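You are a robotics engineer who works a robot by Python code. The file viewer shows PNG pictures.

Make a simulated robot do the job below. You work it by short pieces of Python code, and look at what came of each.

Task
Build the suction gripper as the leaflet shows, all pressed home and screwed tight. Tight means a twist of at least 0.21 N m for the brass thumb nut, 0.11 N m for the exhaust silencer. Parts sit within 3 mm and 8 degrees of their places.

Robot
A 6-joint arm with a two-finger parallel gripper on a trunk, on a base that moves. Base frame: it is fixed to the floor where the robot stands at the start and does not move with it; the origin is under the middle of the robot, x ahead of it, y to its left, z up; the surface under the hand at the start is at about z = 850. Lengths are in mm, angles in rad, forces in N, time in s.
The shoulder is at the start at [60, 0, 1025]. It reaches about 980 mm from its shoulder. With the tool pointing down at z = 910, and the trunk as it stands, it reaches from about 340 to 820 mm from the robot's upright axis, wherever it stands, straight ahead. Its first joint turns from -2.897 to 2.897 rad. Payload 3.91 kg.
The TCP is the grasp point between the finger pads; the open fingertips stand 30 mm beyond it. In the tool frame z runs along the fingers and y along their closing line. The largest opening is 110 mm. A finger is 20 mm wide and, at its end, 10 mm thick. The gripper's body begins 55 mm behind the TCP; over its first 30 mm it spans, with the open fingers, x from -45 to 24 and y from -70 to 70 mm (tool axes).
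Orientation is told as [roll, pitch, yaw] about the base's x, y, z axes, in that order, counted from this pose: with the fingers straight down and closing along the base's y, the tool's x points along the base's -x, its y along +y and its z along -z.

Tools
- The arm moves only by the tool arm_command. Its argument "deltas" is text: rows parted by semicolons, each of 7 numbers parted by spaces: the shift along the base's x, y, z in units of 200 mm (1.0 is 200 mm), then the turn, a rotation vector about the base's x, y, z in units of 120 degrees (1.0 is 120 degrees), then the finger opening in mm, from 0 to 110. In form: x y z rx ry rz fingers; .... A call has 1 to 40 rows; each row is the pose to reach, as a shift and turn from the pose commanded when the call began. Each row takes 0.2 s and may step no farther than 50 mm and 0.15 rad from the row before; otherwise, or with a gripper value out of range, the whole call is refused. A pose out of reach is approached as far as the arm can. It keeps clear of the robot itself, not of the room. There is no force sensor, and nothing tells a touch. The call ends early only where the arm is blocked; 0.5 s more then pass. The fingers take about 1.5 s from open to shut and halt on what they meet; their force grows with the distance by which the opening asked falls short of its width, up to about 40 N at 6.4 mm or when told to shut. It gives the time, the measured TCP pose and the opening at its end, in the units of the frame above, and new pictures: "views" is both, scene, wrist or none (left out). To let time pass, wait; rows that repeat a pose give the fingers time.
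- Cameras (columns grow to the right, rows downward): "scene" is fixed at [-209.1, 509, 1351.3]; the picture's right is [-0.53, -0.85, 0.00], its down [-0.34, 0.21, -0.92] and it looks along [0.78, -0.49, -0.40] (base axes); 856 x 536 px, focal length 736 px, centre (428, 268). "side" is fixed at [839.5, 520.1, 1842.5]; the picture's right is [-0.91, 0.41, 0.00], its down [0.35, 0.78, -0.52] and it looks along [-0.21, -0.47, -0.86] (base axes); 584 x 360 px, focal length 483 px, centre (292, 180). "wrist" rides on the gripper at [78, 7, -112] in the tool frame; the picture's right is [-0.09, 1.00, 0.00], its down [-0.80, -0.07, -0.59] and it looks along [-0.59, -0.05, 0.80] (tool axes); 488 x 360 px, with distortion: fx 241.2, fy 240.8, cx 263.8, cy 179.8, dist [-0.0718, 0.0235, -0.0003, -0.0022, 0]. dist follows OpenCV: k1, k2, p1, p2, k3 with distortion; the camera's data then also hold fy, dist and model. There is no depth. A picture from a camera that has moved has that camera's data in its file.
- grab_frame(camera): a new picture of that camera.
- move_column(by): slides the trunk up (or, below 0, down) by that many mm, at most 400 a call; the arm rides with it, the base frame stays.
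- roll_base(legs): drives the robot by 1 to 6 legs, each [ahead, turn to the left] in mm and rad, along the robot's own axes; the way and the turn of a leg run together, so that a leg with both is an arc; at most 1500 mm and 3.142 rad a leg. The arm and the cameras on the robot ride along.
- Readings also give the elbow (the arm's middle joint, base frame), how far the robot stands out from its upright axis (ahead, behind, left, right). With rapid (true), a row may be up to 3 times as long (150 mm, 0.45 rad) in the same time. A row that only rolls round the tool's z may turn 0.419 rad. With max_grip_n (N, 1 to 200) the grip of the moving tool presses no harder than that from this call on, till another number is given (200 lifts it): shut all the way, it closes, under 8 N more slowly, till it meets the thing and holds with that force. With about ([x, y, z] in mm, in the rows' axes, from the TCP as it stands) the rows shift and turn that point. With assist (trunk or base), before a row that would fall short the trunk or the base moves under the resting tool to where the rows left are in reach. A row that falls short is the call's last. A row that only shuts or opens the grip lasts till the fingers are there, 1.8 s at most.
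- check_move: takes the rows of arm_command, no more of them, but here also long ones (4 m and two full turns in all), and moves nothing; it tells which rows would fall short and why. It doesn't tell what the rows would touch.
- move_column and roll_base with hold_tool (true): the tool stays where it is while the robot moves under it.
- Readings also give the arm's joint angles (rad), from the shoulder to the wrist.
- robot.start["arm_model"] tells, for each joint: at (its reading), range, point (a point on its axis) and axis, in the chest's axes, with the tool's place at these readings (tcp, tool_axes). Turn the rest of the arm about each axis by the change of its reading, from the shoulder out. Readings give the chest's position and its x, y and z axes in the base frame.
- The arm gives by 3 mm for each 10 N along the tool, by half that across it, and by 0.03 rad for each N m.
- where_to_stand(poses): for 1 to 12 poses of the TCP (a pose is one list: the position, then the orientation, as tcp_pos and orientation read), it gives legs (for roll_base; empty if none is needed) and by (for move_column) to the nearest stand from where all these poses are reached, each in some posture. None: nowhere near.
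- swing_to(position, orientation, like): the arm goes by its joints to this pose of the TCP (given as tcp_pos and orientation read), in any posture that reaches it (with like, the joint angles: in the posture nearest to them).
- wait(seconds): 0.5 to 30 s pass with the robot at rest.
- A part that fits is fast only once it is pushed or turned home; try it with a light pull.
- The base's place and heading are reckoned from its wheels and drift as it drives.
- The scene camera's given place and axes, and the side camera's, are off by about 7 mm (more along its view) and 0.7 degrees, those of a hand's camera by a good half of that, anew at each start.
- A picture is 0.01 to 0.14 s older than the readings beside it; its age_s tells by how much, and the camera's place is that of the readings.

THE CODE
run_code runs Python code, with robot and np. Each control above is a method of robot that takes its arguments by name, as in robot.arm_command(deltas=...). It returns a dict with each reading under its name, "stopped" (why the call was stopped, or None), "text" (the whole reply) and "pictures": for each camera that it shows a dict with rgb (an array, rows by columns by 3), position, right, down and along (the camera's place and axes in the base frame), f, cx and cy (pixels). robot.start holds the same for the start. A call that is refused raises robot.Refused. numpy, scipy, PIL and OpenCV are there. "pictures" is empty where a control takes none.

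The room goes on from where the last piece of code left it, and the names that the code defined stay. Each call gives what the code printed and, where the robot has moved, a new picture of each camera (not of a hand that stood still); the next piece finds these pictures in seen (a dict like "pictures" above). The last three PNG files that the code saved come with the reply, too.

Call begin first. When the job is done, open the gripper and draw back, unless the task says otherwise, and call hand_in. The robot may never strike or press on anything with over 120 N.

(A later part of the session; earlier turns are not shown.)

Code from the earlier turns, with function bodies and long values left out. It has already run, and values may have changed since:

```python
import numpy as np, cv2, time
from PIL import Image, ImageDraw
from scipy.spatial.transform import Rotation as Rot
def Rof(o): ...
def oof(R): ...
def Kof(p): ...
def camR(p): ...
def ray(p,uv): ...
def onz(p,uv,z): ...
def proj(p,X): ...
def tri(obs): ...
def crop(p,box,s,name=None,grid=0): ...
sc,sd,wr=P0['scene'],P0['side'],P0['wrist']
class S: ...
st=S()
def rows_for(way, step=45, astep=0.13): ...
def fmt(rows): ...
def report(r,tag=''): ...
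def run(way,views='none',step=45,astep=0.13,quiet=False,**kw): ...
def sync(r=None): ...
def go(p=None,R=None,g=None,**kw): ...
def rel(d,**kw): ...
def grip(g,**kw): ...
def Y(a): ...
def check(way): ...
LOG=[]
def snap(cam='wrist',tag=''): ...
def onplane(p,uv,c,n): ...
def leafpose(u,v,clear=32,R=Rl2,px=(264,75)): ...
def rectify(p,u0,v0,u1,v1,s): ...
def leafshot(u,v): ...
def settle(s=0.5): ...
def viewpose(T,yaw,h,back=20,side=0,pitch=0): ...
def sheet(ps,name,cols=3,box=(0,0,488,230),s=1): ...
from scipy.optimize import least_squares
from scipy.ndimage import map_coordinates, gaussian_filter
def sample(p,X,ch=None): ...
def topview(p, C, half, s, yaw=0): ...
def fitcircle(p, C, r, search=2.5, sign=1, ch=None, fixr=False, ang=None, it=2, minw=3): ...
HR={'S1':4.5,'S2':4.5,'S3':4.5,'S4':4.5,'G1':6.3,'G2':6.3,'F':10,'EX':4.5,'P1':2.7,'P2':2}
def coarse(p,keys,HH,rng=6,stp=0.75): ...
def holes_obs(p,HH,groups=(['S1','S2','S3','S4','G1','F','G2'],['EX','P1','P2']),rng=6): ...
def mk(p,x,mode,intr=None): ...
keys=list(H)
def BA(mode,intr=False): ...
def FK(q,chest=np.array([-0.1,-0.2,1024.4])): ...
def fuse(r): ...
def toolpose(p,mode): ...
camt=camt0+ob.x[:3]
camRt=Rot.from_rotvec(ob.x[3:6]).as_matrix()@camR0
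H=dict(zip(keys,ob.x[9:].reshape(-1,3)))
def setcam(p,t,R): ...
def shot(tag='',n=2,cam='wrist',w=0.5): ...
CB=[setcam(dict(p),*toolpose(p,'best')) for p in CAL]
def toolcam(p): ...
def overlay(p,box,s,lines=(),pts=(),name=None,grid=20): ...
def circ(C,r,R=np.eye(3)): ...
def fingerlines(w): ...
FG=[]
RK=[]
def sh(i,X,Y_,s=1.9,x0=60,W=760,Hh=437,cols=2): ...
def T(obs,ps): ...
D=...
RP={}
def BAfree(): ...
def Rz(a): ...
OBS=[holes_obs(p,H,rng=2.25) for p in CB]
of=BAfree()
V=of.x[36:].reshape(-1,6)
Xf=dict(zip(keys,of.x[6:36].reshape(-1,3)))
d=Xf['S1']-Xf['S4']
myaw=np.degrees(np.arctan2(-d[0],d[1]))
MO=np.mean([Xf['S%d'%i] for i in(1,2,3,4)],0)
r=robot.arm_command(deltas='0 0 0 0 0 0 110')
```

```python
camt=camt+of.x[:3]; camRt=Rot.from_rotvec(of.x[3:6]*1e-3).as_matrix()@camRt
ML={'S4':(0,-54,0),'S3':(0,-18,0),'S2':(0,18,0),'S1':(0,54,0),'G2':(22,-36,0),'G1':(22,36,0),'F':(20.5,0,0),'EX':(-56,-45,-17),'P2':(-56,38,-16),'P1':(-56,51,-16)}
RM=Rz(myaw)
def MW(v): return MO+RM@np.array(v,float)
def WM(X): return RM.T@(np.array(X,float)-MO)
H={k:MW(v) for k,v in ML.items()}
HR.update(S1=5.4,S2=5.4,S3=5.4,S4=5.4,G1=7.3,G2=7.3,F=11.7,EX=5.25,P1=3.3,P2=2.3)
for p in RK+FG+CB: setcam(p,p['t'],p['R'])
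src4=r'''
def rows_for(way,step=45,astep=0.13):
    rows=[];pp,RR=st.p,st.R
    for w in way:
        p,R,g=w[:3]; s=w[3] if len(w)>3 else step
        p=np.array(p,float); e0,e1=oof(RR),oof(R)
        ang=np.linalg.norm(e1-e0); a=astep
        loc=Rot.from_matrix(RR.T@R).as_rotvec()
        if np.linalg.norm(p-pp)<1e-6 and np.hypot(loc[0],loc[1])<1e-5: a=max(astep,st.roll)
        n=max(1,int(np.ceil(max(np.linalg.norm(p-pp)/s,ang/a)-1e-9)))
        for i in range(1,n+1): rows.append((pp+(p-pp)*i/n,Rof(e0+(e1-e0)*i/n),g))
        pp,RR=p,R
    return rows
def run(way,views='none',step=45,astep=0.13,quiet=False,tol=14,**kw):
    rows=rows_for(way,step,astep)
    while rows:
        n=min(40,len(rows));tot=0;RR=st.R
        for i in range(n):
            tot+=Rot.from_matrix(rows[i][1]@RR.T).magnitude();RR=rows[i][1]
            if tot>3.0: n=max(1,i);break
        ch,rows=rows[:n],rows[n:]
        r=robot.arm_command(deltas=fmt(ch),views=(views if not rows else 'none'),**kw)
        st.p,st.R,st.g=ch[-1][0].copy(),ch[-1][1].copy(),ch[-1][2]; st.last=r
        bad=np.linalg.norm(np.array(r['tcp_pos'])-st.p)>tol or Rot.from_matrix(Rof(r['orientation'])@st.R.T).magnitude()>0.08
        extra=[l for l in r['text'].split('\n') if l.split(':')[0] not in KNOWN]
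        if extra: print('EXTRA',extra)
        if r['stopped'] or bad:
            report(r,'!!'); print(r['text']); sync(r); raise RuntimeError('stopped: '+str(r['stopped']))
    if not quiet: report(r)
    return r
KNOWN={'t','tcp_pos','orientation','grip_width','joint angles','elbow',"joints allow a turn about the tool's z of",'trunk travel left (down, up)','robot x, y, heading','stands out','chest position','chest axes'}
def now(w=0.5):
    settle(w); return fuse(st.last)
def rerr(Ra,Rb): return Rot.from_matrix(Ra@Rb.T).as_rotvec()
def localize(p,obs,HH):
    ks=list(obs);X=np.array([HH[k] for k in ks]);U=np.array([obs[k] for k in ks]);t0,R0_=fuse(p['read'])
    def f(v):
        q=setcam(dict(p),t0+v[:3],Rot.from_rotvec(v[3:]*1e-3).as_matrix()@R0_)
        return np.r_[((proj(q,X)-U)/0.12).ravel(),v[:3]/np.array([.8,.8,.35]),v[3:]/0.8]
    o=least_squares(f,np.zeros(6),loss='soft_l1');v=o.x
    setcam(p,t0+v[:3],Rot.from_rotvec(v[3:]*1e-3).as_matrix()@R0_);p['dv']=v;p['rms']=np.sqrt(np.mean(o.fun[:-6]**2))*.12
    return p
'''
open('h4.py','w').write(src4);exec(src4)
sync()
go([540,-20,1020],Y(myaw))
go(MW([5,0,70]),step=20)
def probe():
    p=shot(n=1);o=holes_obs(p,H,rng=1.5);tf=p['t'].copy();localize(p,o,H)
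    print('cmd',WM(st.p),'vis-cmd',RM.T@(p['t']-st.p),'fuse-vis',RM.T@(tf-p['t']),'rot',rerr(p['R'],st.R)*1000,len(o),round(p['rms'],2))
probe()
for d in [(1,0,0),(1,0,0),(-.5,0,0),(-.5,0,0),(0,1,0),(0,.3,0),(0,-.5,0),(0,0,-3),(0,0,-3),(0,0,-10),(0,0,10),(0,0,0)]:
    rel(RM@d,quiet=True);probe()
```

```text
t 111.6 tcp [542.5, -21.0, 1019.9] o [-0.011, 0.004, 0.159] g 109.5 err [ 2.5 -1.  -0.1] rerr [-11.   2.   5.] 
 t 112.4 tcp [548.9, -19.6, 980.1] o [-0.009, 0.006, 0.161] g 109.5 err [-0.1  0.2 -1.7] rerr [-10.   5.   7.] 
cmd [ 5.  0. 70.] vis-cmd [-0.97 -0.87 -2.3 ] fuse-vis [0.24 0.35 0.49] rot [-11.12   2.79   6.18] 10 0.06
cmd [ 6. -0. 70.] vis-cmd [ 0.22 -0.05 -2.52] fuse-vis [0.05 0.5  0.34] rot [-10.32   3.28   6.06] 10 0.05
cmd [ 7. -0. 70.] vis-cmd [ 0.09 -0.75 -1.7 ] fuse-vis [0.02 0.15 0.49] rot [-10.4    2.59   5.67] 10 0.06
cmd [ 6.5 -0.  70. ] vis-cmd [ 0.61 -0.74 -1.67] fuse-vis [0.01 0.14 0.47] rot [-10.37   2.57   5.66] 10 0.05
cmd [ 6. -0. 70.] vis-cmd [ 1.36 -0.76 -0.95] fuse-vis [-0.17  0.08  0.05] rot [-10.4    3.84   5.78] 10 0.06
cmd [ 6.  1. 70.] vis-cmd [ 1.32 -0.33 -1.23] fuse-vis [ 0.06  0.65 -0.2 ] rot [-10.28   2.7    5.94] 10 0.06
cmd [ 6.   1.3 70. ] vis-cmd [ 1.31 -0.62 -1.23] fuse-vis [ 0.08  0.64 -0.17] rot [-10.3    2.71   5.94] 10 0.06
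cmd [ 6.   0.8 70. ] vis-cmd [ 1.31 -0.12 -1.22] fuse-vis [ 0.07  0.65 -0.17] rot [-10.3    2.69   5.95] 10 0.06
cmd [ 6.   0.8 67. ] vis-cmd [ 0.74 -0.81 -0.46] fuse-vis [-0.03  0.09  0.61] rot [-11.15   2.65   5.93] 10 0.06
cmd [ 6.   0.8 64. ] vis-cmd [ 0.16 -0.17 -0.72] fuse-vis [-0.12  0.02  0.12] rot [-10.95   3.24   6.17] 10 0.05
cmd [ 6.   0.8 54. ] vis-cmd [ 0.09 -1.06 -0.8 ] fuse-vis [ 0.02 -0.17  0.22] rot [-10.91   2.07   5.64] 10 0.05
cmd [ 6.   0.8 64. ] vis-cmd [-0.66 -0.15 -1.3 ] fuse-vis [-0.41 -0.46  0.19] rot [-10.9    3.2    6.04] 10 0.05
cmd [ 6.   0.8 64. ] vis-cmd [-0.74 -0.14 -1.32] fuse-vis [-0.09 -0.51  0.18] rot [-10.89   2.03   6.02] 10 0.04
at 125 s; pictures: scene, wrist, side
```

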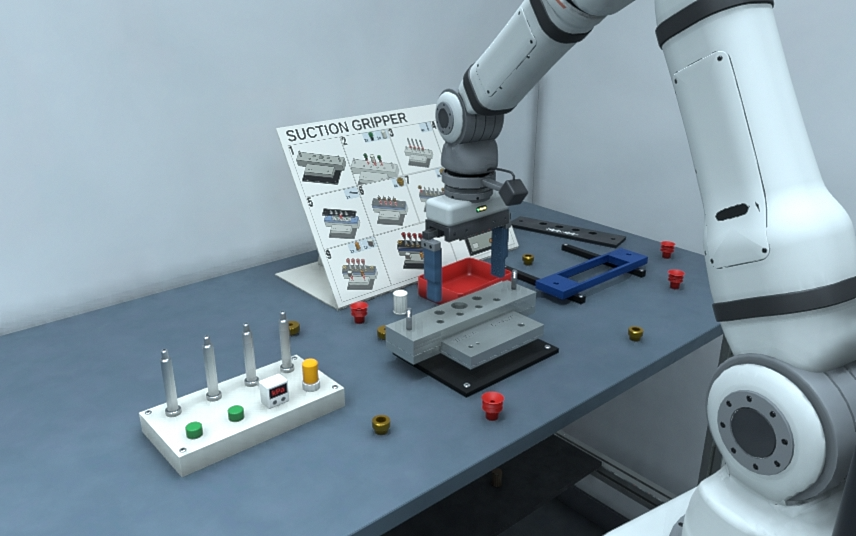

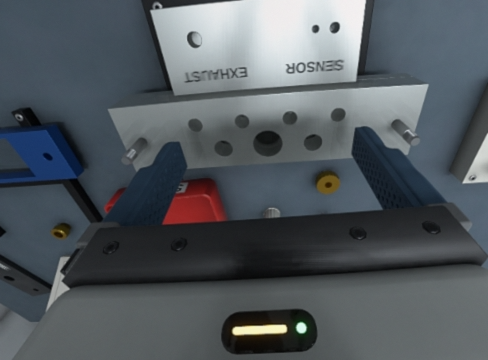

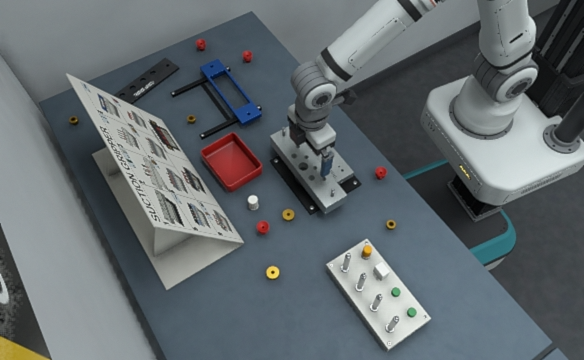

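```python
Q=np.array([p['q'] for p in LOG if 'q' in p]);print(Q[-13:].round(3).tolist())
for j in [0,1,3,4,5,6]:
    ss=np.arange(0.0012,0.004,0.0000002)
    sc_=np.abs(np.exp(2j*np.pi*Q[:,j][:,None]/ss).mean(0));print(j,ss[sc_.argmax()],sc_.max())
# correct the tracked rotation and position
st.R=Rot.from_rotvec([-0.0107,0.003,0.006]).as_matrix()@st.R; st.p=st.p+np.array([0,0,-0.5])
go(MW([5,0,70]),Y(myaw))
for i in range(14):
    rel(RM@[0,.25,0],quiet=True);probe();print(st.last['joint angles'])
```

```text
[[0.038, 0.36, 0.0, 1.883, -0.014, 0.901, -0.19], [0.035, 0.365, 0.0, 1.878, -0.012, 0.902, -0.187], [0.037, 0.365, 0.0, 1.873, -0.012, 0.906, -0.188], [0.037, 0.365, 0.0, 1.873, -0.012, 0.906, -0.188], [0.037, 0.365, 0.0, 1.873, -0.012, 0.908, -0.188], [0.033, 0.365, 0.0, 1.873, -0.012, 0.906, -0.185], [0.033, 0.365, 0.0, 1.873, -0.012, 0.906, -0.185], [0.033, 0.365, 0.0, 1.873, -0.012, 0.906, -0.185], [0.035, 0.367, 0.0, 1.876, -0.014, 0.901, -0.187], [0.035, 0.37, 0.0, 1.883, -0.014, 0.892, -0.187], [0.037, 0.384, 0.0, 1.892, -0.014, 0.867, -0.187], [0.035, 0.368, 0.0, 1.887, -0.014, 0.89, -0.187], [0.035, 0.368, 0.0, 1.887, -0.014, 0.888, -0.187]]
0 0.002341999999999409 0.5700188965211203
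1 0.002341399999999409 0.5445125383238
3 0.0023403999999994096 0.6548338202032271
4 0.0020043999999995836 0.7073414234771004
5 0.002342999999999408 0.493513443991623
6 0.0017453999999997175 0.46739882440939473
 t 125.2 tcp [549.0, -19.2, 983.2] o [0.0, -0.006, 0.151] g 109.5 err [-0.   0.6  1.4] rerr [ 1. -6. -3.] 
cmd [ 5.    0.25 70.  ] vis-cmd [-0.86 -0.36 -0.08] fuse-vis [0.1  0.03 0.43] rot [ 1.8  -4.32 -2.06] 10 0.05
[0.042, 0.354, 0.0, 1.887, 0.002, 0.897, -0.195]
cmd [ 5.   0.5 70. ] vis-cmd [ 0.06 -1.26 -0.33] fuse-vis [-0.11 -0.03  0.29] rot [ 1.82 -4.23 -2.26] 10 0.07
[0.042, 0.356, 0.0, 1.883, 0.002, 0.899, -0.195]
cmd [ 5.    0.75 70.  ] vis-cmd [-0.03 -1.49 -0.3 ] fuse-vis [ 0.23 -0.1   0.26] rot [ 1.8  -5.44 -2.27] 10 0.06
[0.042, 0.356, 0.0, 1.883, 0.002, 0.897, -0.195]
cmd [ 5.  1. 70.] vis-cmd [-0.03 -1.73 -0.3 ] fuse-vis [ 0.23 -0.11  0.26] rot [ 1.79 -5.45 -2.25] 10 0.07
[0.042, 0.356, 0.0, 1.883, 0.002, 0.897, -0.195]
cmd [ 5.    1.25 70.  ] vis-cmd [-0.04 -1.98 -0.27] fuse-vis [ 0.24 -0.12  0.23] rot [ 1.79 -5.47 -2.31] 10 0.06
[0.042, 0.356, 0.0, 1.883, 0.002, 0.897, -0.195]
cmd [ 5.   1.5 70. ] vis-cmd [ 0.84 -1.51 -0.56] fuse-vis [0.22 0.79 0.64] rot [ 1.8  -4.32 -1.9 ] 10 0.06
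[0.04, 0.358, 0.0, 1.881, 0.002, 0.899, -0.194]
cmd [ 5.    1.75 70.  ] vis-cmd [ 0.86 -1.73 -0.56] fuse-vis [0.2  0.81 0.64] rot [ 1.78 -4.25 -1.83] 10 0.06
[0.04, 0.358, 0.0, 1.881, 0.002, 0.899, -0.194]
cmd [ 5.  2. 70.] vis-cmd [ 0.85 -1.99 -0.57] fuse-vis [0.21 0.81 0.65] rot [ 1.86 -4.27 -1.94] 10 0.06
[0.04, 0.358, 0.0, 1.881, 0.002, 0.899, -0.194]
cmd [ 5.    2.25 70.  ] vis-cmd [ 0.86 -2.24 -0.57] fuse-vis [0.21 0.82 0.65] rot [ 1.82 -4.28 -1.9 ] 10 0.06
[0.04, 0.358, 0.0, 1.881, 0.002, 0.899, -0.194]
cmd [ 5.   2.5 70. ] vis-cmd [ 0.11 -1.82 -0.68] fuse-vis [ 0.25 -0.05  0.83] rot [ 1.83 -5.46 -1.99] 10 0.05
[0.04, 0.356, 0.0, 1.883, 0.002, 0.897, -0.194]
cmd [ 5.    2.75 70.  ] vis-cmd [ 0.43 -2.09 -0.15] fuse-vis [ 0.65 -0.26  0.61] rot [ 1.87 -5.44 -2.13] 10 0.06
[0.04, 0.356, 0.0, 1.881, 0.002, 0.899, -0.194]
cmd [ 5.  3. 70.] vis-cmd [ 0.44 -2.34 -0.18] fuse-vis [ 0.57 -0.26  0.65] rot [ 1.86 -5.45 -2.03] 10 0.06
[0.04, 0.356, 0.0, 1.881, 0.002, 0.899, -0.194]
cmd [ 5.    3.25 70.  ] vis-cmd [ 0.47 -1.2  -0.41] fuse-vis [ 0.13 -0.19  0.18] rot [ 1.76 -5.51 -2.28] 10 0.05
[0.037, 0.356, 0.0, 1.883, 0.002, 0.897, -0.19]
cmd [ 5.   3.5 70. ] vis-cmd [ 0.47 -1.44 -0.44] fuse-vis [ 0.14 -0.2   0.21] rot [ 1.76 -5.5  -2.27] 10 0.05
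[0.037, 0.356, 0.0, 1.883, 0.002, 0.897, -0.19]
at 137 s; pictures: scene, wrist, side
```

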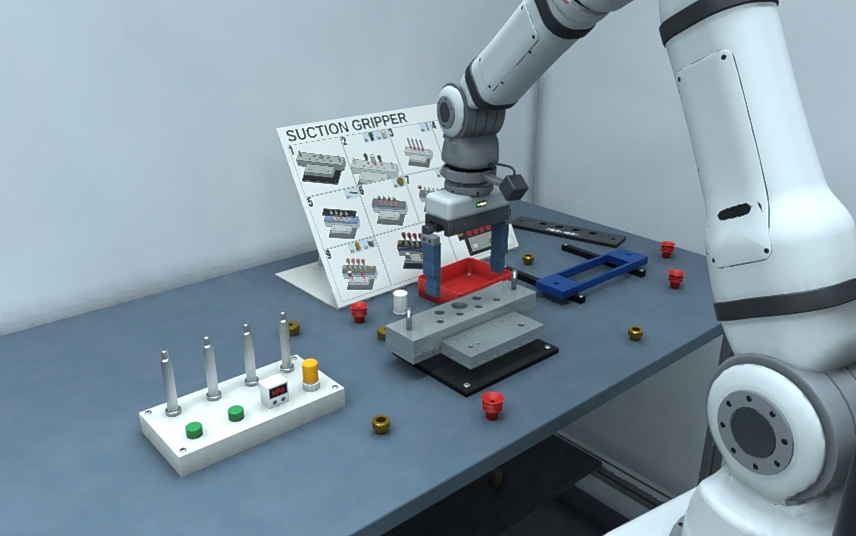

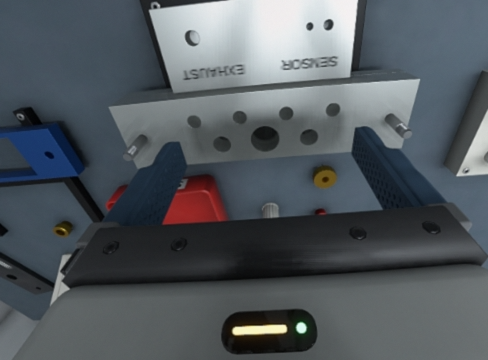

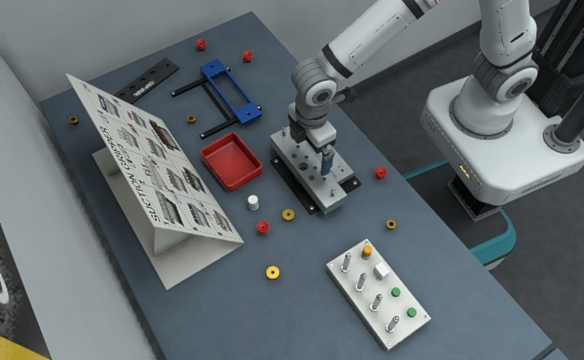

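```python
st.R=Rot.from_rotvec([0.001,-0.004,-0.002]).as_matrix()@st.R
src5=r'''
def densify(prof,ds=0.25):
    prof=np.array(prof,float);out=[prof[0]]
    for a,b in zip(prof[:-1],prof[1:]):
        n=max(1,int(np.ceil(abs(b[1]-a[1])/ds)));out+=[a+(b-a)*i/n for i in range(1,n+1)]
    return np.array(out)
def silpoints(p,C,prof,A=np.eye(3),stepx=1.5):
    S_=8;cs=[proj(p,np.array(C)+circ([0,0,z],r)@A.T) for r,z in prof]
    al=np.vstack(cs);o=np.floor(al.min(0))-3;sz=((np.ceil(al.max(0))+3-o)*S_).astype(int)
    m=np.zeros((sz[1],sz[0]),np.uint8)
    for a,b in zip(cs[:-1],cs[1:]):
        cv2.fillConvexPoly(m,cv2.convexHull(np.round((np.vstack([a,b])-o)*S_).astype(np.int32)),255)
    c=max(cv2.findContours(m,cv2.RETR_EXTERNAL,cv2.CHAIN_APPROX_NONE)[0],key=len)[:,0,:].astype(float)
    from scipy.ndimage import gaussian_filter1d as g1
    c=g1(c,4,axis=0,mode='wrap');t=np.roll(c,-4,0)-np.roll(c,4,0);t/=np.linalg.norm(t,axis=1)[:,None]
    n=np.c_[t[:,1],-t[:,0]]
    if ((c-c.mean(0))*n).sum()<0:n=-n
    k=max(1,int(stepx*S_));return c[::k]/S_+o,n[::k]
def fingermask(p,w=None,grow=2):
    w=p['g'] if w is None else w;q=toolcam(p);m=np.zeros(p['rgb'].shape[:2],np.uint8);S_=4
    for s in(-1,1):
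        for (t,z0,z1) in[(10,30,0),(18,0,-55)]:
            P=np.array([(x,s*(w/2+y),z) for x in(-10,10) for y in(0,t) for z in(z0,z1)],float)
            cv2.fillConvexPoly(m,cv2.convexHull(np.round(proj(q,P)).astype(np.int32)),1)
    cv2.fillConvexPoly(m,np.array([(0,226),(487,200),(487,359),(0,359)],np.int32),1)
    if grow: m=cv2.dilate(m,np.ones((2*grow+1,2*grow+1),np.uint8))
    m[:2]=1;m[:,:2]=1;m[:,-2:]=1
    return m
def findedges(p,c,n,rng=3,ch=None,sign=0,minw=4,mask=None):
    im=p['rgb'].astype(float);s=np.arange(-rng,rng+.01,.1);U=c[:,None,:]+n[:,None,:]*s[None,:,None]
    chans=[im[...,i] for i in range(3)] if ch is None else [ch(im)]
    G=[np.gradient(gaussian_filter(map_coordinates(I,[U[...,1],U[...,0]],order=3,mode='nearest'),(0,4),mode='nearest'),axis=1)/.1 for I in chans]
    G=np.sqrt(np.mean(np.square(G),0)) if sign==0 else G[0]*sign
    j=G.argmax(1);w=G.max(1);E=U[np.arange(len(c)),j];ok=(j>1)&(j<len(s)-2)&(w>minw)
    h,wd=im.shape[:2];ok&=(E[:,0]>1)&(E[:,1]>1)&(E[:,0]<wd-2)&(E[:,1]<h-2)
    if mask is not None:
        for Z in(E,c):
            I=np.clip(np.round(Z).astype(int),0,[wd-1,h-1]);ok&=mask[I[:,1],I[:,0]]==0
    return E[ok]
def raydist(o,V,C,prof,A=np.eye(3)):
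    P=densify(prof);o=A.T@(o-C);V=V@A
    t=(P[None,:,1]-o[2])/V[:,2:3];d=np.hypot(o[0]+t*V[:,0:1],o[1]+t*V[:,1:2])-P[None,:,0]
    return d.min(1)
def fitrev(ps,C,prof,free='xy',par=None,ch=None,sign=0,rngs=(4,2,1.5),minw=4,keep=None,A0=np.eye(3),usemask=True,prior=None):
    # prof: list of (r,z) or a function of par
    C=np.array(C,float);pf=prof if callable(prof) else (lambda q:prof);par=np.array([] if par is None else par,float)
    x=np.r_[C,0,0,par];idx=[i for i,k in enumerate('xyzab') if k in free]+list(range(5,5+len(par)));x00=x.copy()
    Af=lambda x:Rot.from_rotvec([x[3]*.01,x[4]*.01,0]).as_matrix()@A0
    for rg in rngs:
        Es=[]
        for p in ps:
            c,n=silpoints(p,x[:3],pf(x[5:]),Af(x))
            if keep: k=keep(p,c,n);c,n=c[k],n[k]
            Es.append(findedges(p,c,n,rg,ch,sign,minw,fingermask(p) if usemask and p['cam']=='wrist' else None))
        Vs=[ray(p,E) if len(E) else None for p,E in zip(ps,Es)]
        def f(y):
            z=x.copy();z[idx]=y
            r=np.concatenate([raydist(p['position'],V,z[:3],pf(z[5:]),Af(z)) for p,V in zip(ps,Vs) if V is not None])
            return np.r_[r,(y-x00[idx])*(0.01 if prior is None else prior)]
        o=least_squares(f,x[idx],loss='cauchy',f_scale=0.2 if rg<3 else 0.5);x[idx]=o.x
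    r=o.fun[:-len(idx)]
    return dict(C=x[:3],tilt=x[3:5]*10,A=Af(x),par=x[5:],prof=pf(x[5:]),E=Es,n=len(r),inl=float(np.mean(np.abs(r)<.35)),med=float(np.median(np.abs(r))))
def showfit(ps,f,name='a.png',half=40,s=6,cols=3):
    ims=[]
    for i,p in enumerate(ps):
        c,_=silpoints(p,f['C'],f['prof'],f.get('A',np.eye(3)),2.5);m=np.round((c.max(0)+c.min(0))/2);box=(m[0]-half,m[1]-half,m[0]+half,m[1]+half)
        I=crop(p,box,s);D=ImageDraw.Draw(I)
        for u in (c-box[:2]+.5)*s: D.ellipse([u[0]-1,u[1]-1,u[0]+1,u[1]+1],fill=(255,0,255))
        if 'E' in f:
            for u in (f['E'][i]-box[:2]+.5)*s: D.point([tuple(u)],fill=(255,255,0))
        ims.append(np.array(I))
    cols=min(cols,len(ims))
    while len(ims)%cols: ims.append(np.zeros_like(ims[0]))
    I=np.vstack([np.hstack(ims[i:i+cols]) for i in range(0,len(ims),cols)])
    if name: Image.fromarray(I).save(name)
    return I
def pf_(f): print('C',f['C'],'tilt',f['tilt'],'par',f['par'],'n',f['n'],'inl',round(f['inl'],2),'med',round(f['med'],2))
GREEN=lambda im:im[...,1]-im[...,0]
RED=lambda im:im[...,0]-im[...,1]
YEL=lambda im:(im[...,0]+im[...,1])/2-im[...,2]
BLUE=lambda im:im[...,2]-im[...,0]
'''
open('h5.py','w').write(src5);exec(src5)
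go([520,0,1030],Y(myaw),60)
go([490,350,1020],Y(myaw))
go([500,350,950],Y(myaw),step=25);RK.append(shot())
go([475,350,945],Y(myaw),step=25);RK.append(shot())
for k in ['screwFR','screwFL','screwBR','st2','st3','st4']:
    X,e=T(D[k],RK);RP[k]=X;print(k,X,e)
for k in['g1','g2']:
    f=fitrev(RK,[RP[k][0],RP[k][1],876],lambda q:[(q[0],0),(q[0],q[1]-1),(q[0]-1,q[1])],'xyz',[9,10]);pf_(f)
showfit(RK,f,half=30,s=8)
```

```text
t 138.4 tcp [520.3, -1.0, 1030.4] o [0.006, 0.001, 0.159] g 59.8 err [ 0.3 -1.   0.4] rerr [6. 2. 5.] 
 t 140.5 tcp [491.8, 347.3, 1021.5] o [-0.002, 0.003, 0.16] g 59.8 err [ 1.8 -2.7  1.5] rerr [-2.  3.  6.] 
 t 141.5 tcp [503.2, 348.1, 949.8] o [-0.001, 0.003, 0.16] g 59.8 err [ 3.2 -1.9 -0.2] rerr [-1.  3.  6.] 
 t 142.8 tcp [476.5, 351.1, 943.8] o [-0.001, 0.001, 0.16] g 59.8 err [ 1.5  1.1 -1.2] rerr [-1.  1.  6.] 
screwFR [512.89 200.15 877.15] [0.29, 0.28, 0.31, 0.42]
screwFL [483.34 392.45 876.93] [0.27, 0.16, 0.18, 0.35]
screwBR [605.99 214.49 877.21] [0.59, 0.1, 0.33, 0.7]
st2 [568.39 332.16 956.75] [0.61, 1.0, 0.89]
st3 [576.17 282.99 957.14] [0.29, 0.18, 0.44]
st4 [583.68 233.67 957.67] [0.09, 0.09]
C [505.6  373.23 876.43] tilt [0. 0.] par [ 8.87 11.45] n 230 inl 0.85 med 0.12
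C [513.25 323.69 876.45] tilt [0. 0.] par [ 8.86 11.38] n 216 inl 0.92 med 0.1
at 143 s; pictures: scene, wrist, side, a.png
```

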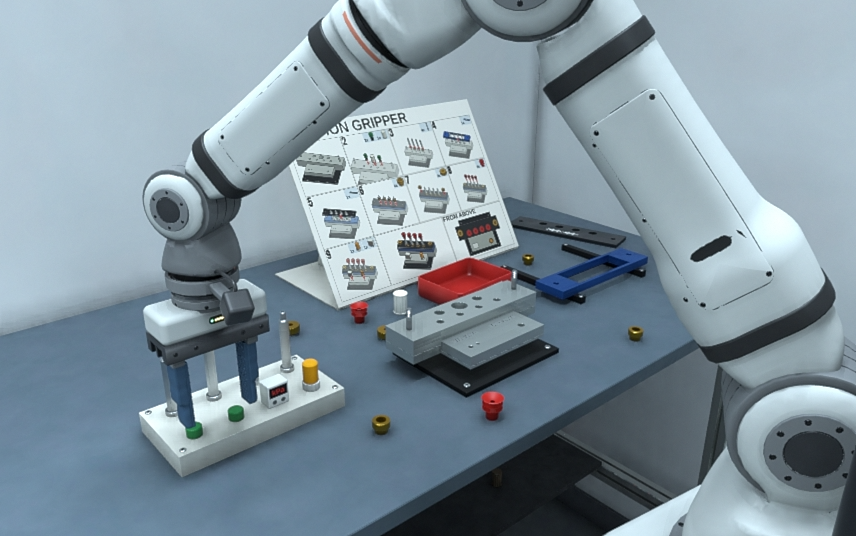

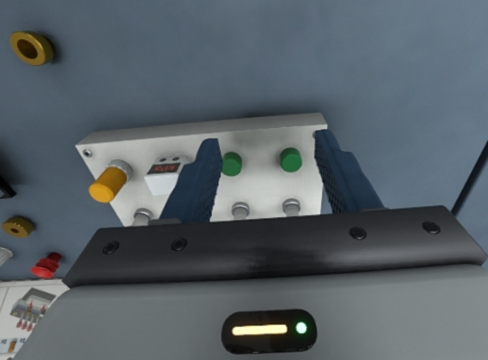

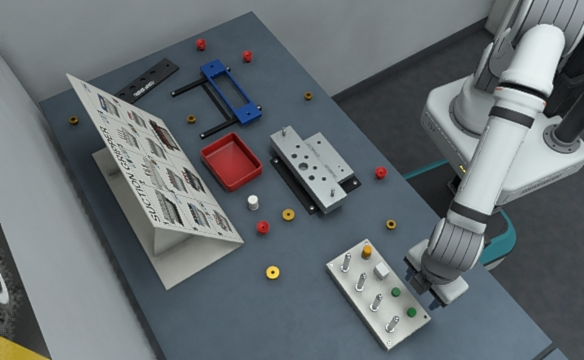

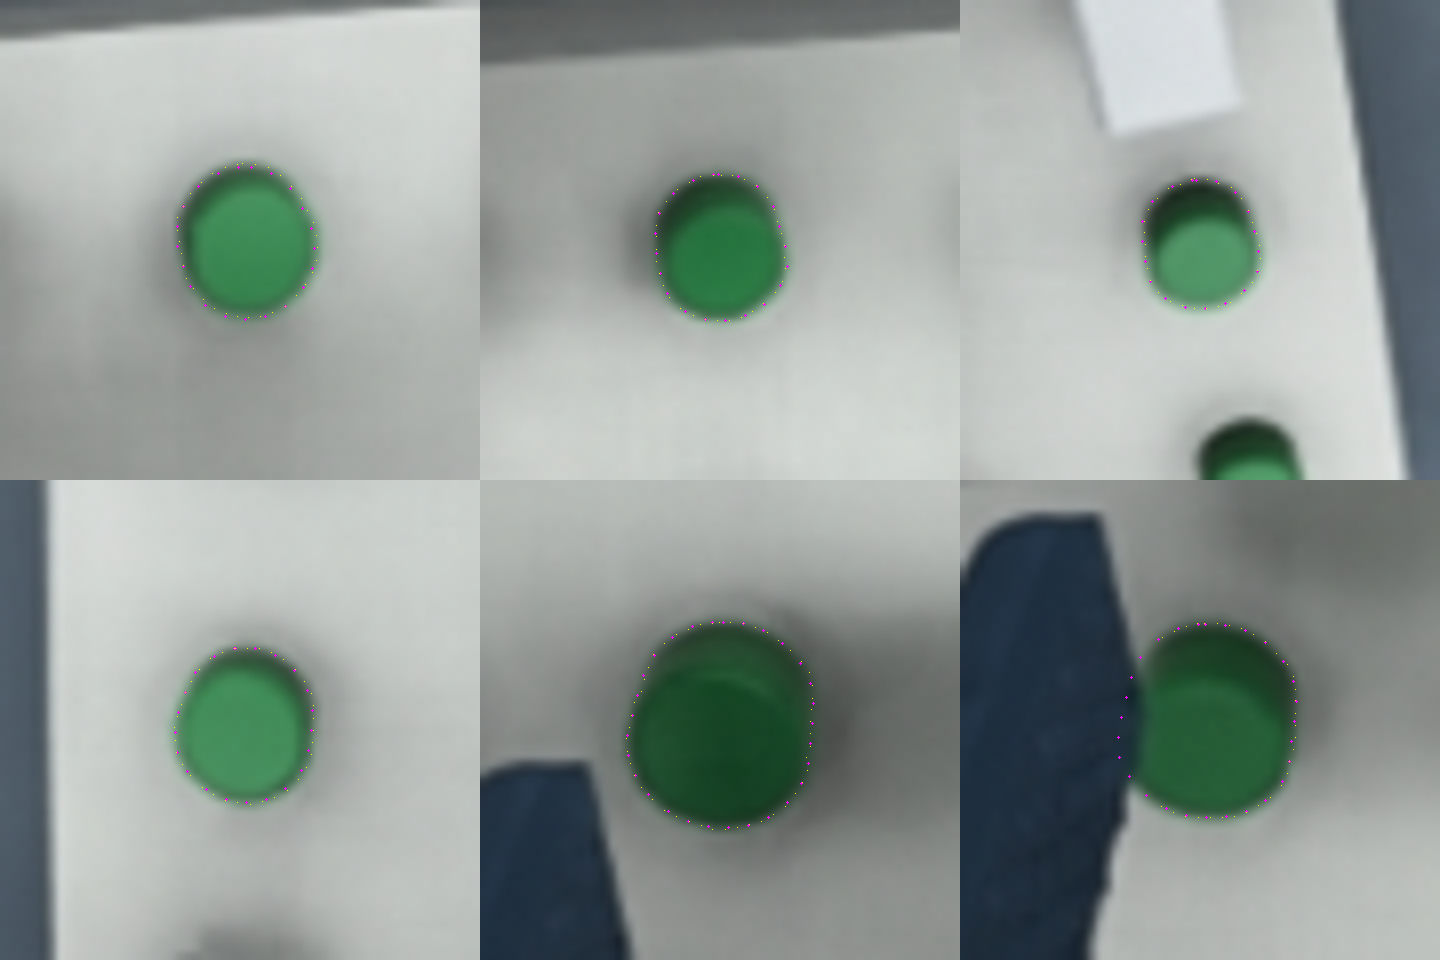

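```python
src6=r'''
def fine(T,R=None,tol=0.45,tolz=0.6,tolr=0.004,n=6,meas=None,verbose=True,step=20):
    T=np.array(T,float);R=st.R if R is None else R
    go(T,R,step=step,quiet=True)
    for i in range(n+1):
        t,Rm=now() if meas is None else meas()
        e=T-t;er=rerr(R,Rm)
        ok=np.hypot(*e[:2])<tol and abs(e[2])<tolz and np.linalg.norm(er)<tolr
        if ok or i==n: break
        k=1.0 if i==0 else 0.8
        st.p=T-k*e;st.R=Rot.from_rotvec(-er*(k if np.linalg.norm(er)>0.002 else 0)).as_matrix()@R
        go(T,R,quiet=True)
    if verbose: print('fine',i,'at',t,'err',-e,'rot',(-er*1000).round(1))
    return t,Rm
def intool(p,X): return p['R'].T@(np.array(X,float)-p['t'])
'''
open('h6.py','w').write(src6);exec(src6)
GP=[(8.87,0),(8.87,10.4),(7.9,11.4)]
g1=np.array([505.6,373.2,876.4]);g2=np.array([513.25,323.7,876.4])
go([g1[0],g1[1],945],Y(myaw),30)
fine([g1[0],g1[1],925])
p=shot();f=fitrev([p],g1,GP);pf_(f);print(intool(p,f['C']))
fine([f['C'][0],f['C'][1],907.8],step=8)
p=shot();f=fitrev([p],f['C'],GP);pf_(f);print(intool(p,f['C']))
showfit([p],f,half=50,s=8);
```

```text
t 144.2 tcp [506.8, 374.4, 943.2] o [-0.001, 0.003, 0.16] g 29.7 err [ 1.2  1.2 -1.8] rerr [-1.  3.  6.] 
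fine 6 at [505.69 373.35 925.49] err [0.09 0.15 0.49] rot [ 0.4  2.  -4.6]
C [505.67 373.44 876.4 ] tilt [0. 0.] par [] n 55 inl 0.82 med 0.09
[-0.13  0.05 49.09]
fine 6 at [505.77 374.06 907.71] err [ 0.1   0.62 -0.09] rot [-0.3  1.6 -0.8]
C [505.19 373.08 876.4 ] tilt [0. 0.] par [] n 59 inl 0.85 med 0.13
[ 0.63 -0.89 31.31]
at 160 s; pictures: scene, wrist, side, a.png
```

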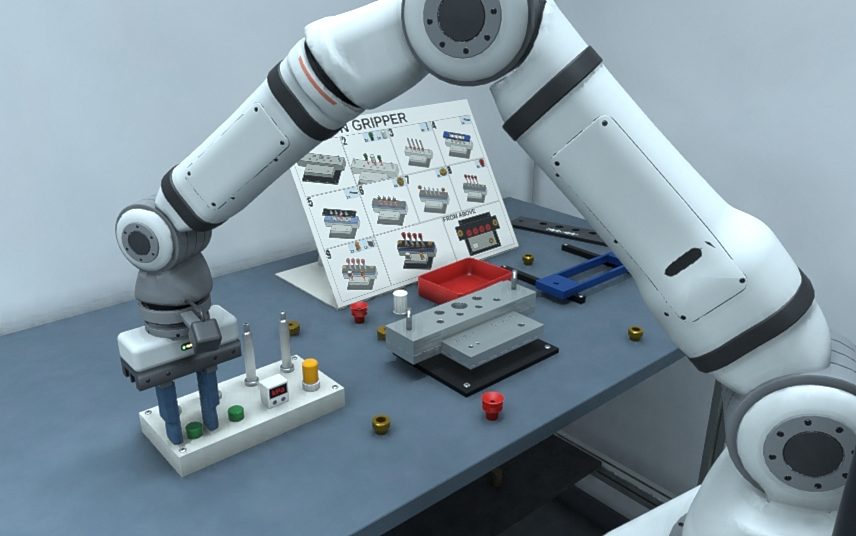

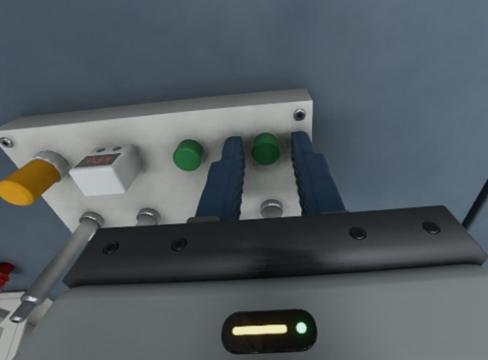

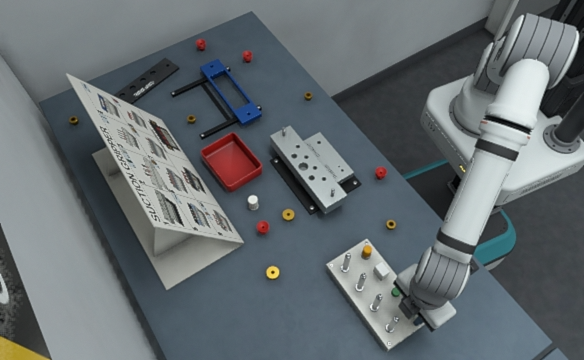

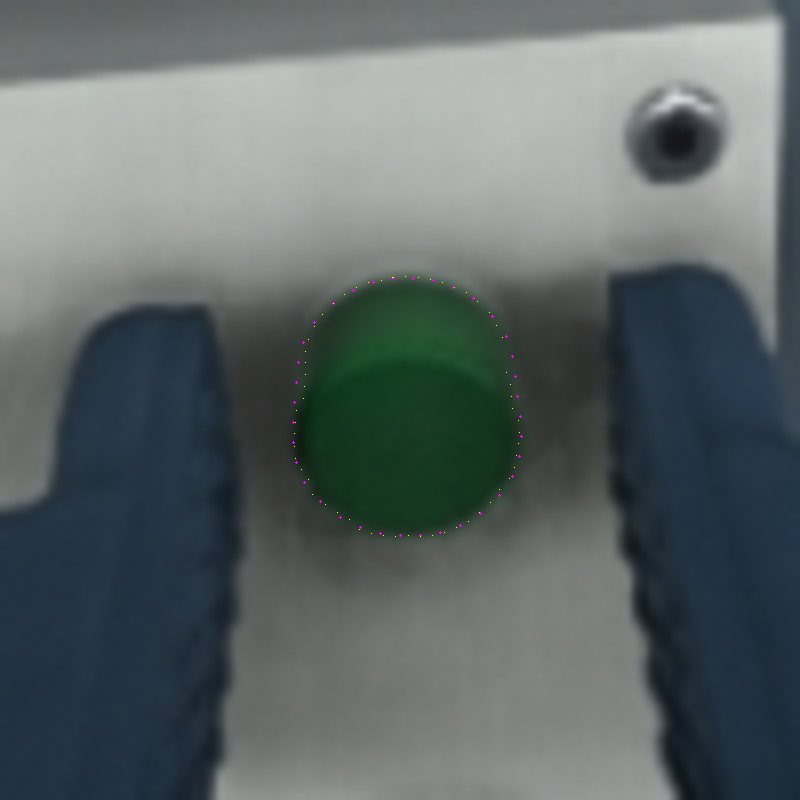

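```python
r=grip(0); p0=shot(); print(p0['g'],p0['t'])
rel([0,0,6],step=3); p1=shot();print(p1['t'])
rel([0,0,34],step=6); p2=shot();print(p2['t'],p2['g'])
ims=[np.array(crop(p,(225,90,305,190),6)) for p in(p0,p1,p2)]
Image.fromarray(np.hstack(ims)).save('a.png')
s=snap('scene');u=proj(s,p2['t']-[0,0,30]);crop(s,(u[0]-50,u[1]-50,u[0]+50,u[1]+60),8,'b.png',10);print(u)
```

```text
t 160.3 tcp [506.3, 373.8, 907.7] o [-0.001, 0.001, 0.152] g 16.4 err [ 0.6  0.4 -0.1] rerr [-1.  1. -2.] 
16.4 [506.26 374.29 907.98]
 t 161.5 tcp [506.6, 372.3, 915.5] o [-0.001, 0.001, 0.152] g 16.4 err [ 0.9 -1.1  1.7] rerr [-1.  1. -2.] 
[506.53 372.59 915.03]
 t 163.6 tcp [505.6, 372.9, 949.0] o [-0.001, 0.001, 0.152] g 16.4 err [-0.1 -0.5  1.2] rerr [-1.  1. -2.] 
[505.85 372.93 948.46] 16.4
[184.8 387.3]
at 164 s; pictures: scene, wrist, side, a.png, b.png
```

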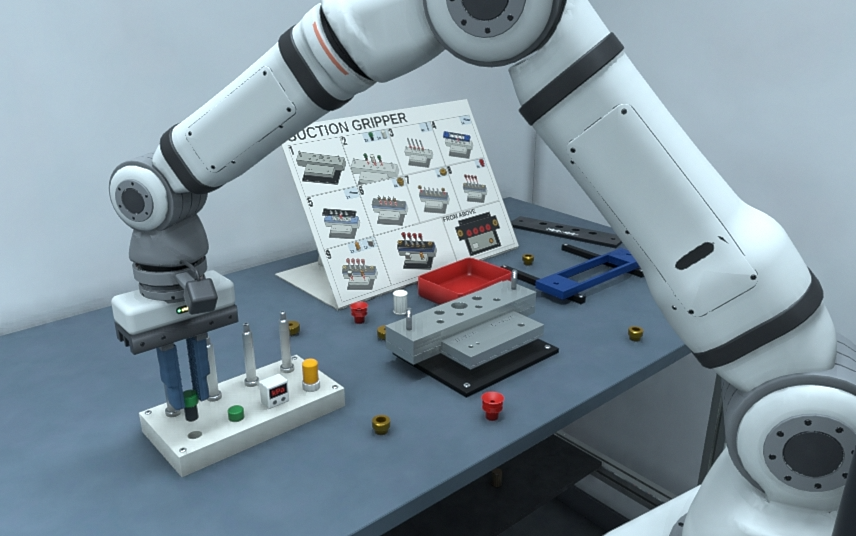

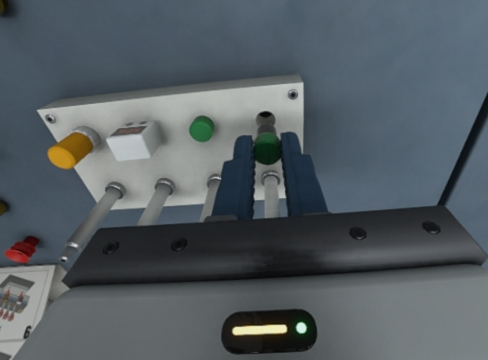

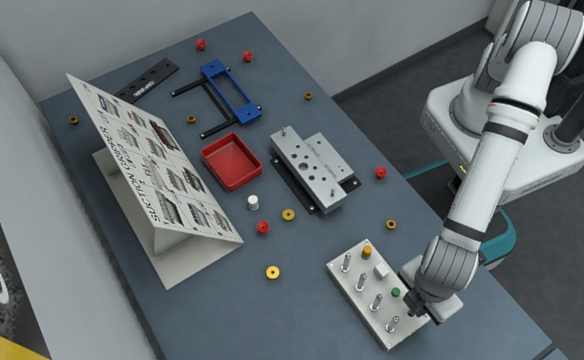

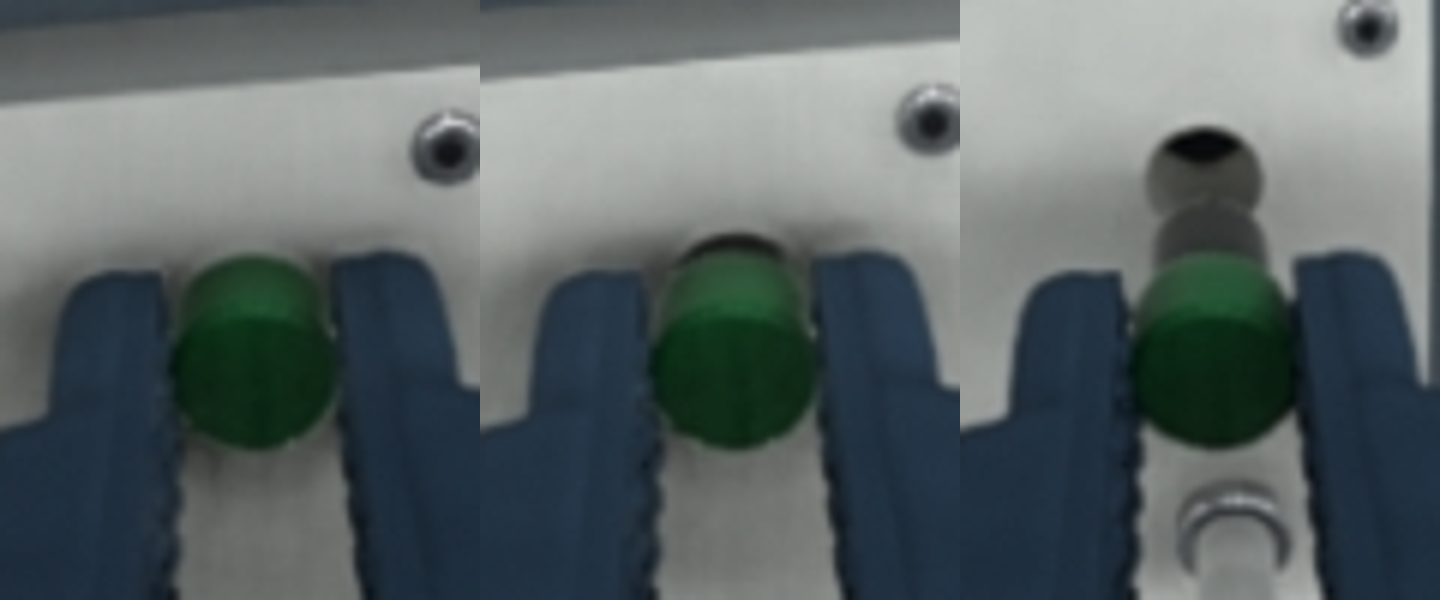

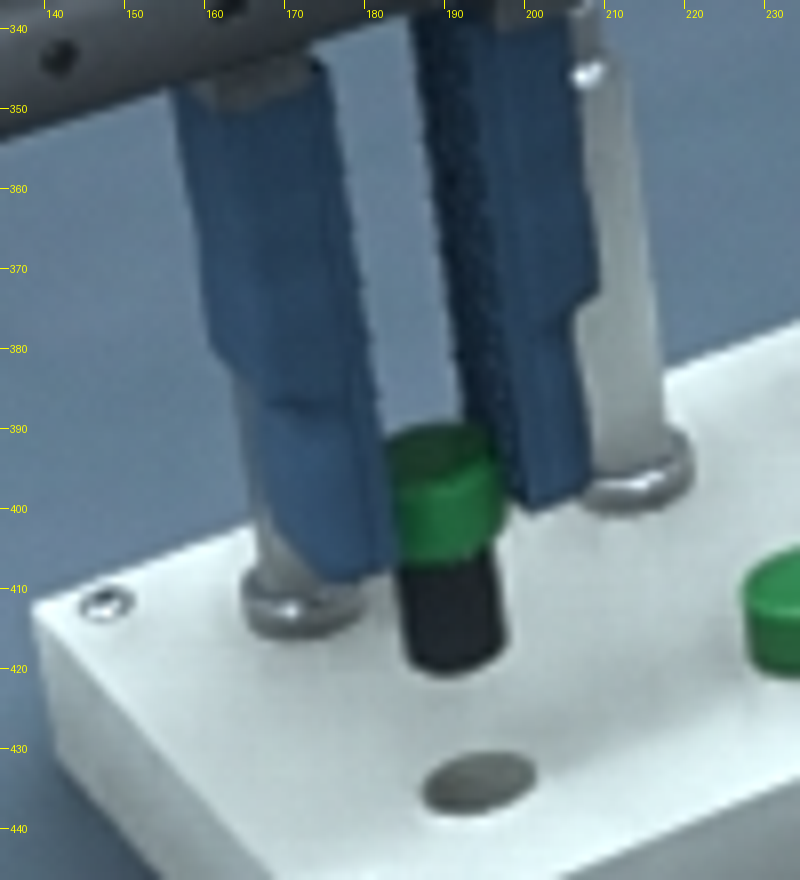

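```python
go([505,373,1030],step=30);go(MW([0,36,110]))
go(MW([-5,36,75]),step=20)
def sshot(cam='scene',n=4):
    ps=[robot.grab_frame(camera=cam)['pictures'][cam] for i in range(n)]
    p=dict(ps[0]);p['rgb']=np.round(np.mean([q['rgb'] for q in ps],0)).astype(np.uint8);p['cam']=cam
    if cam in FIX: p.update(FIX[cam])
    return p
FIX={}
def pnp(p,X,U):
    R=camR(p).T;t=np.array(p['position'],float)
    def mkq(v):
        q=dict(p);q['position']=t+v[:3];q['right'],q['down'],q['along']=(Rot.from_rotvec(v[3:]*1e-3).as_matrix()@R).T;return q
    o=least_squares(lambda v:np.r_[((proj(mkq(v),X)-U)/.25).ravel(),v[:3]/8,v[3:]/12],np.zeros(6),loss='soft_l1')
    print(o.x,(o.fun[:-6]*.25).round(1));return mkq(o.x)
s0=dict(sc);s0['cam']='scene'
def cx(X,Y_): return ((X+.5)/2.6-.5+120,(Y_+.5)/2.6-.5+200)
PT=[(H['S1'],(832,316)),(H['S2'],(884,297)),(H['S3'],(932,277)),(H['S4'],(979,259)),(H['G1'],(830,292)),(H['F'],(881,274)),(H['G2'],(928,255)),(H['EX']+[0,0,1],(1043,325)),(H['P1'],(912,381)),(H['P2'],(930,373)),
(RP['screwFR'],(559,486)),(RP['screwFL'],(163,650)),(RP['screwBR'],(454,411)),(RP['st2'],(225,355)),(RP['st3'],(327,323)),(RP['st4'],(422,291))]
s1=pnp(s0,np.array([a for a,b in PT]),np.array([cx(*b) for a,b in PT]))
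FIX['scene']={k:s1[k] for k in('position','right','down','along')}
p=shot();s=sshot()
print(p['t'])
u=proj(s,p['t']-[0,0,35])
A=overlay(s,(u[0]-40,u[1]-45,u[0]+40,u[1]+55),9,[[p['t']+p['R']@np.array(x) for x in L] for L in fingerlines(p['g'])]+[circ(H['G1'],7.3)],grid=10)
B=crop(p,(225,90,305,190),9,None,10)
Image.fromarray(np.hstack([np.array(A),np.array(B)])).save('a.png')
```

```text
t 165.2 tcp [506.7, 373.3, 1030.0] o [-0.001, 0.001, 0.152] g 16.4 err [1.7 0.3 0. ] rerr [-1.  1. -2.] 
 t 167.2 tcp [536.7, 12.8, 1024.2] o [-0.001, 0.001, 0.152] g 16.4 err [-1.9 -2.2  2.4] rerr [-1.  1. -2.] 
 t 168.1 tcp [532.0, 14.0, 987.7] o [-0.001, 0.001, 0.152] g 16.4 err [-1.6 -0.2  0.9] rerr [-1.  1. -2.] 
[  3.66   8.39  -0.44 -10.77 -15.61  -3.6 ] [ 0.2  0.1 -0.2 -0.3  0.1  0.1  0.  -0.   0.1  0.1  0.3  0.1 -0.2  0.1 -0.2 -0.2 -0.1  0.   0.1  0.   0.1 -0.3 -0.4 -0.  -0.2 -0.2  0.1  0.8 -0.
  0.   0.1  0.1]
[531.77  13.99 988.04]
at 169 s; pictures: scene, wrist, side, a.png
```

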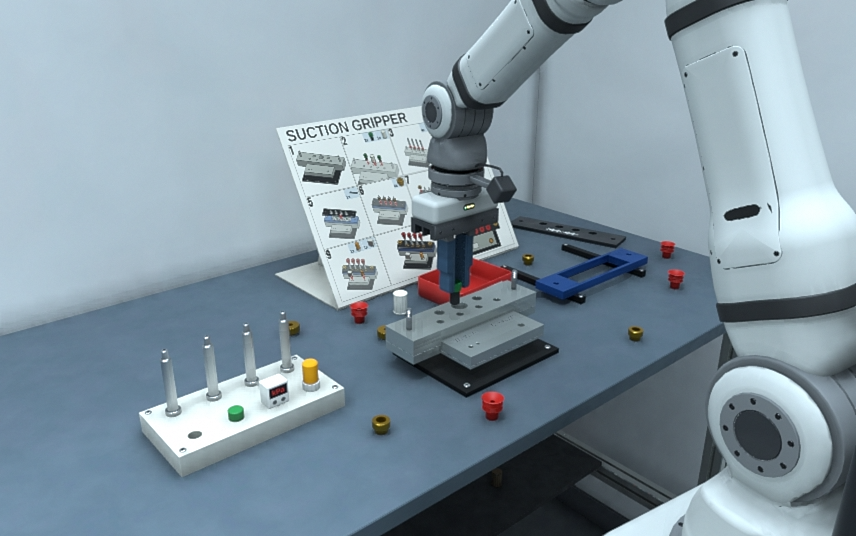

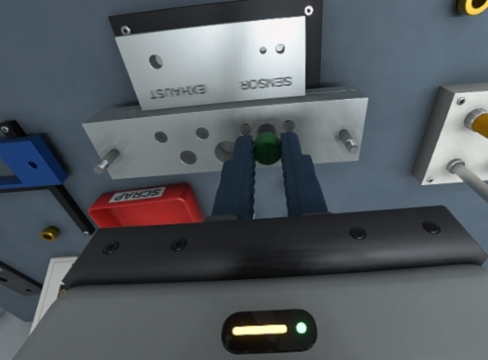

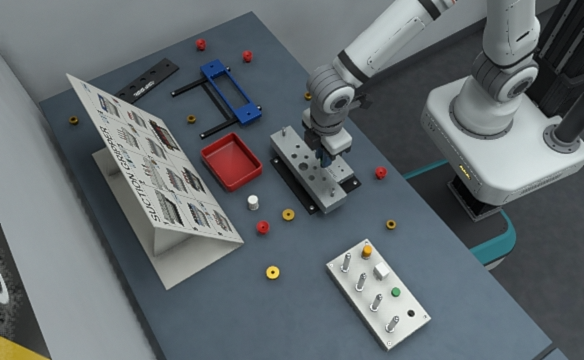

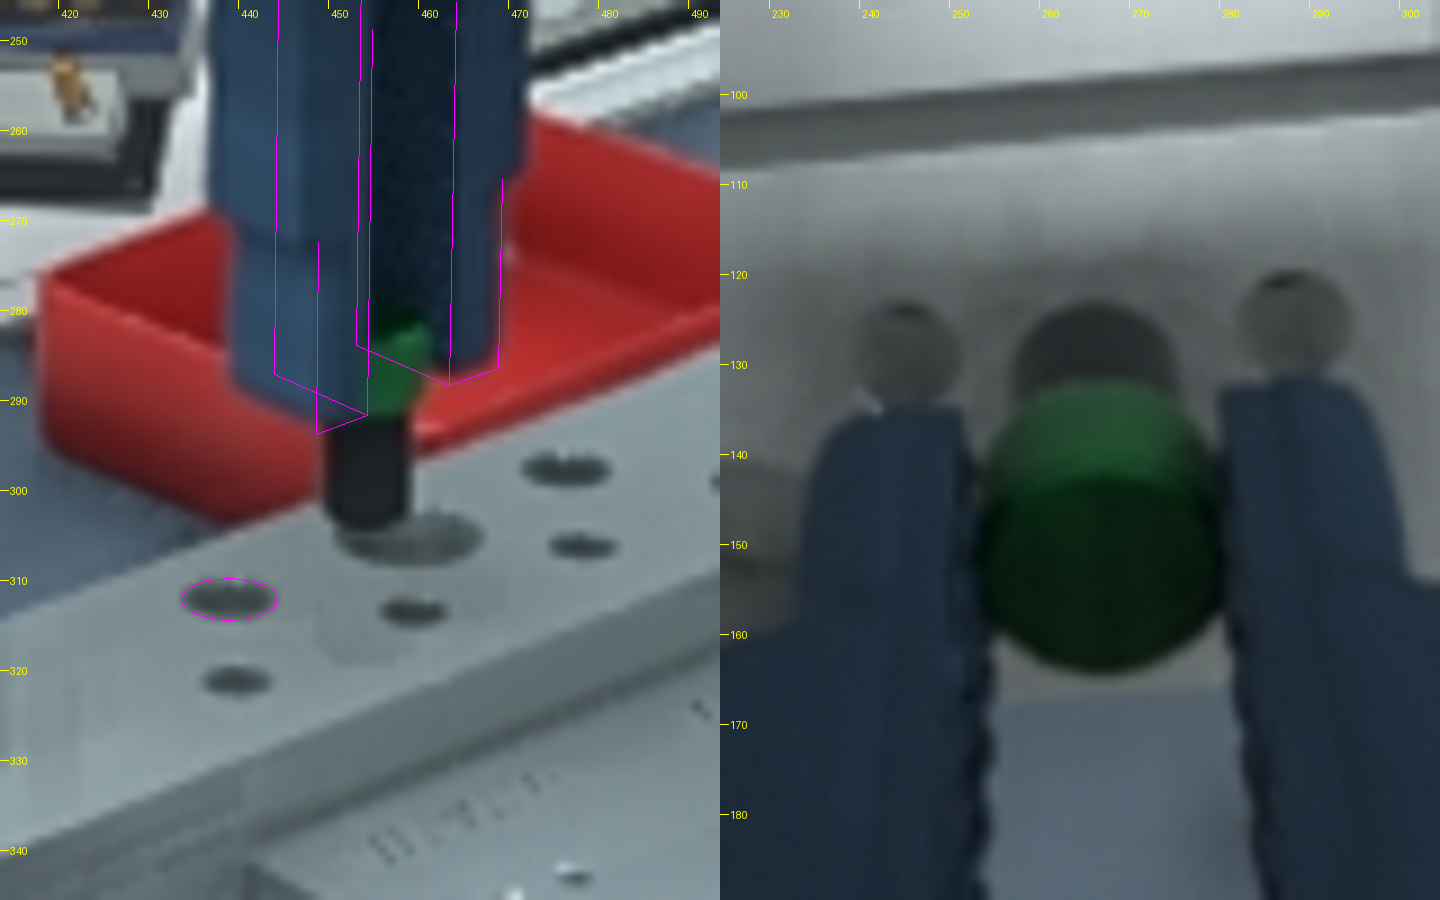

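```python
src7=r'''
def heldmask(p):
    m=fingermask(p,grow=2)
    if st.held is not None:
        C,A,prof=st.held;q=toolcam(p);cs=[proj(q,np.array(C)+circ([0,0,z],r+1)@A.T) for r,z in prof]
        for a,b in zip(cs[:-1],cs[1:]): cv2.fillConvexPoly(m,cv2.convexHull(np.round(np.vstack([a,b])).astype(np.int32)),1)
    return m
st.held=None
def visible(p,X,r,m,frac=0.8):
    uv=np.round(proj(p,circ(X,r))).astype(int)
    ins=(uv[:,0]>=0)&(uv[:,0]<488)&(uv[:,1]>=0)&(uv[:,1]<360);uv=np.clip(uv,0,[487,359])
    return np.mean(ins&(m[uv[:,1],uv[:,0]]==0))>=frac
def loc(p=None,ks=None,verbose=False):
    p=shot(n=1) if p is None else p
    m=heldmask(p);obs={}
    for k in (ks or FREE):
        if not visible(p,H[k],HR[k]+.5,m): continue
        f=fitcircle(p,H[k],HR[k],search=1.8 if HR[k]>3 else 1.4,minw=2)
        if f and f['inl']>0.7 and abs(f['r']-HR[k])<0.45: obs[k]=f['uv']
    if obs: localize(p,obs,H)
    p['obs']=obs
    if verbose or len(obs)<2: print('loc',list(obs),p.get('dv'),p.get('rms'))
    st.pic=p
    return p
def tipworld(p,tip): return p['t']+p['R']@np.array(tip,float)
'''
open('h7.py','w').write(src7);exec(src7)
FREE=list(H)
p=loc(p,verbose=True)
cart=lambda q:[(q[0]-.7,-q[1]),(q[0],-q[1]+.7),(q[0],0),(8.87,0),(8.87,10.4),(7.9,11.4)]
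C0=tipworld(p,[0.9,0,31.5])
def keepc(pp,c,n):
    return np.ones(len(c),bool) if pp['cam']=='wrist' else c[:,1]>proj(pp,C0)[1]+5
f=fitrev([p,s],C0,cart,'xya b',[7,20],keep=keepc,rngs=(2.5,1.5,1.5),prior=np.array([.02,.02,.02,.02,.02,.02]));pf_(f);print(intool(p,f['C']))
showfit([p,s],f,half=32,s=11);
```

```text
loc ['S4', 'S3', 'G2', 'EX', 'P2', 'P1'] [-0.5  -0.01 -0.35  0.3   0.   -1.34] 0.08477238348785593
C [530.61  13.87 956.19] tilt [-10.82  29.68] par [ 6.38 19.45] n 52 inl 0.96 med 0.09
[ 0.62 -0.   31.5 ]
at 169 s; pictures: a.png
```

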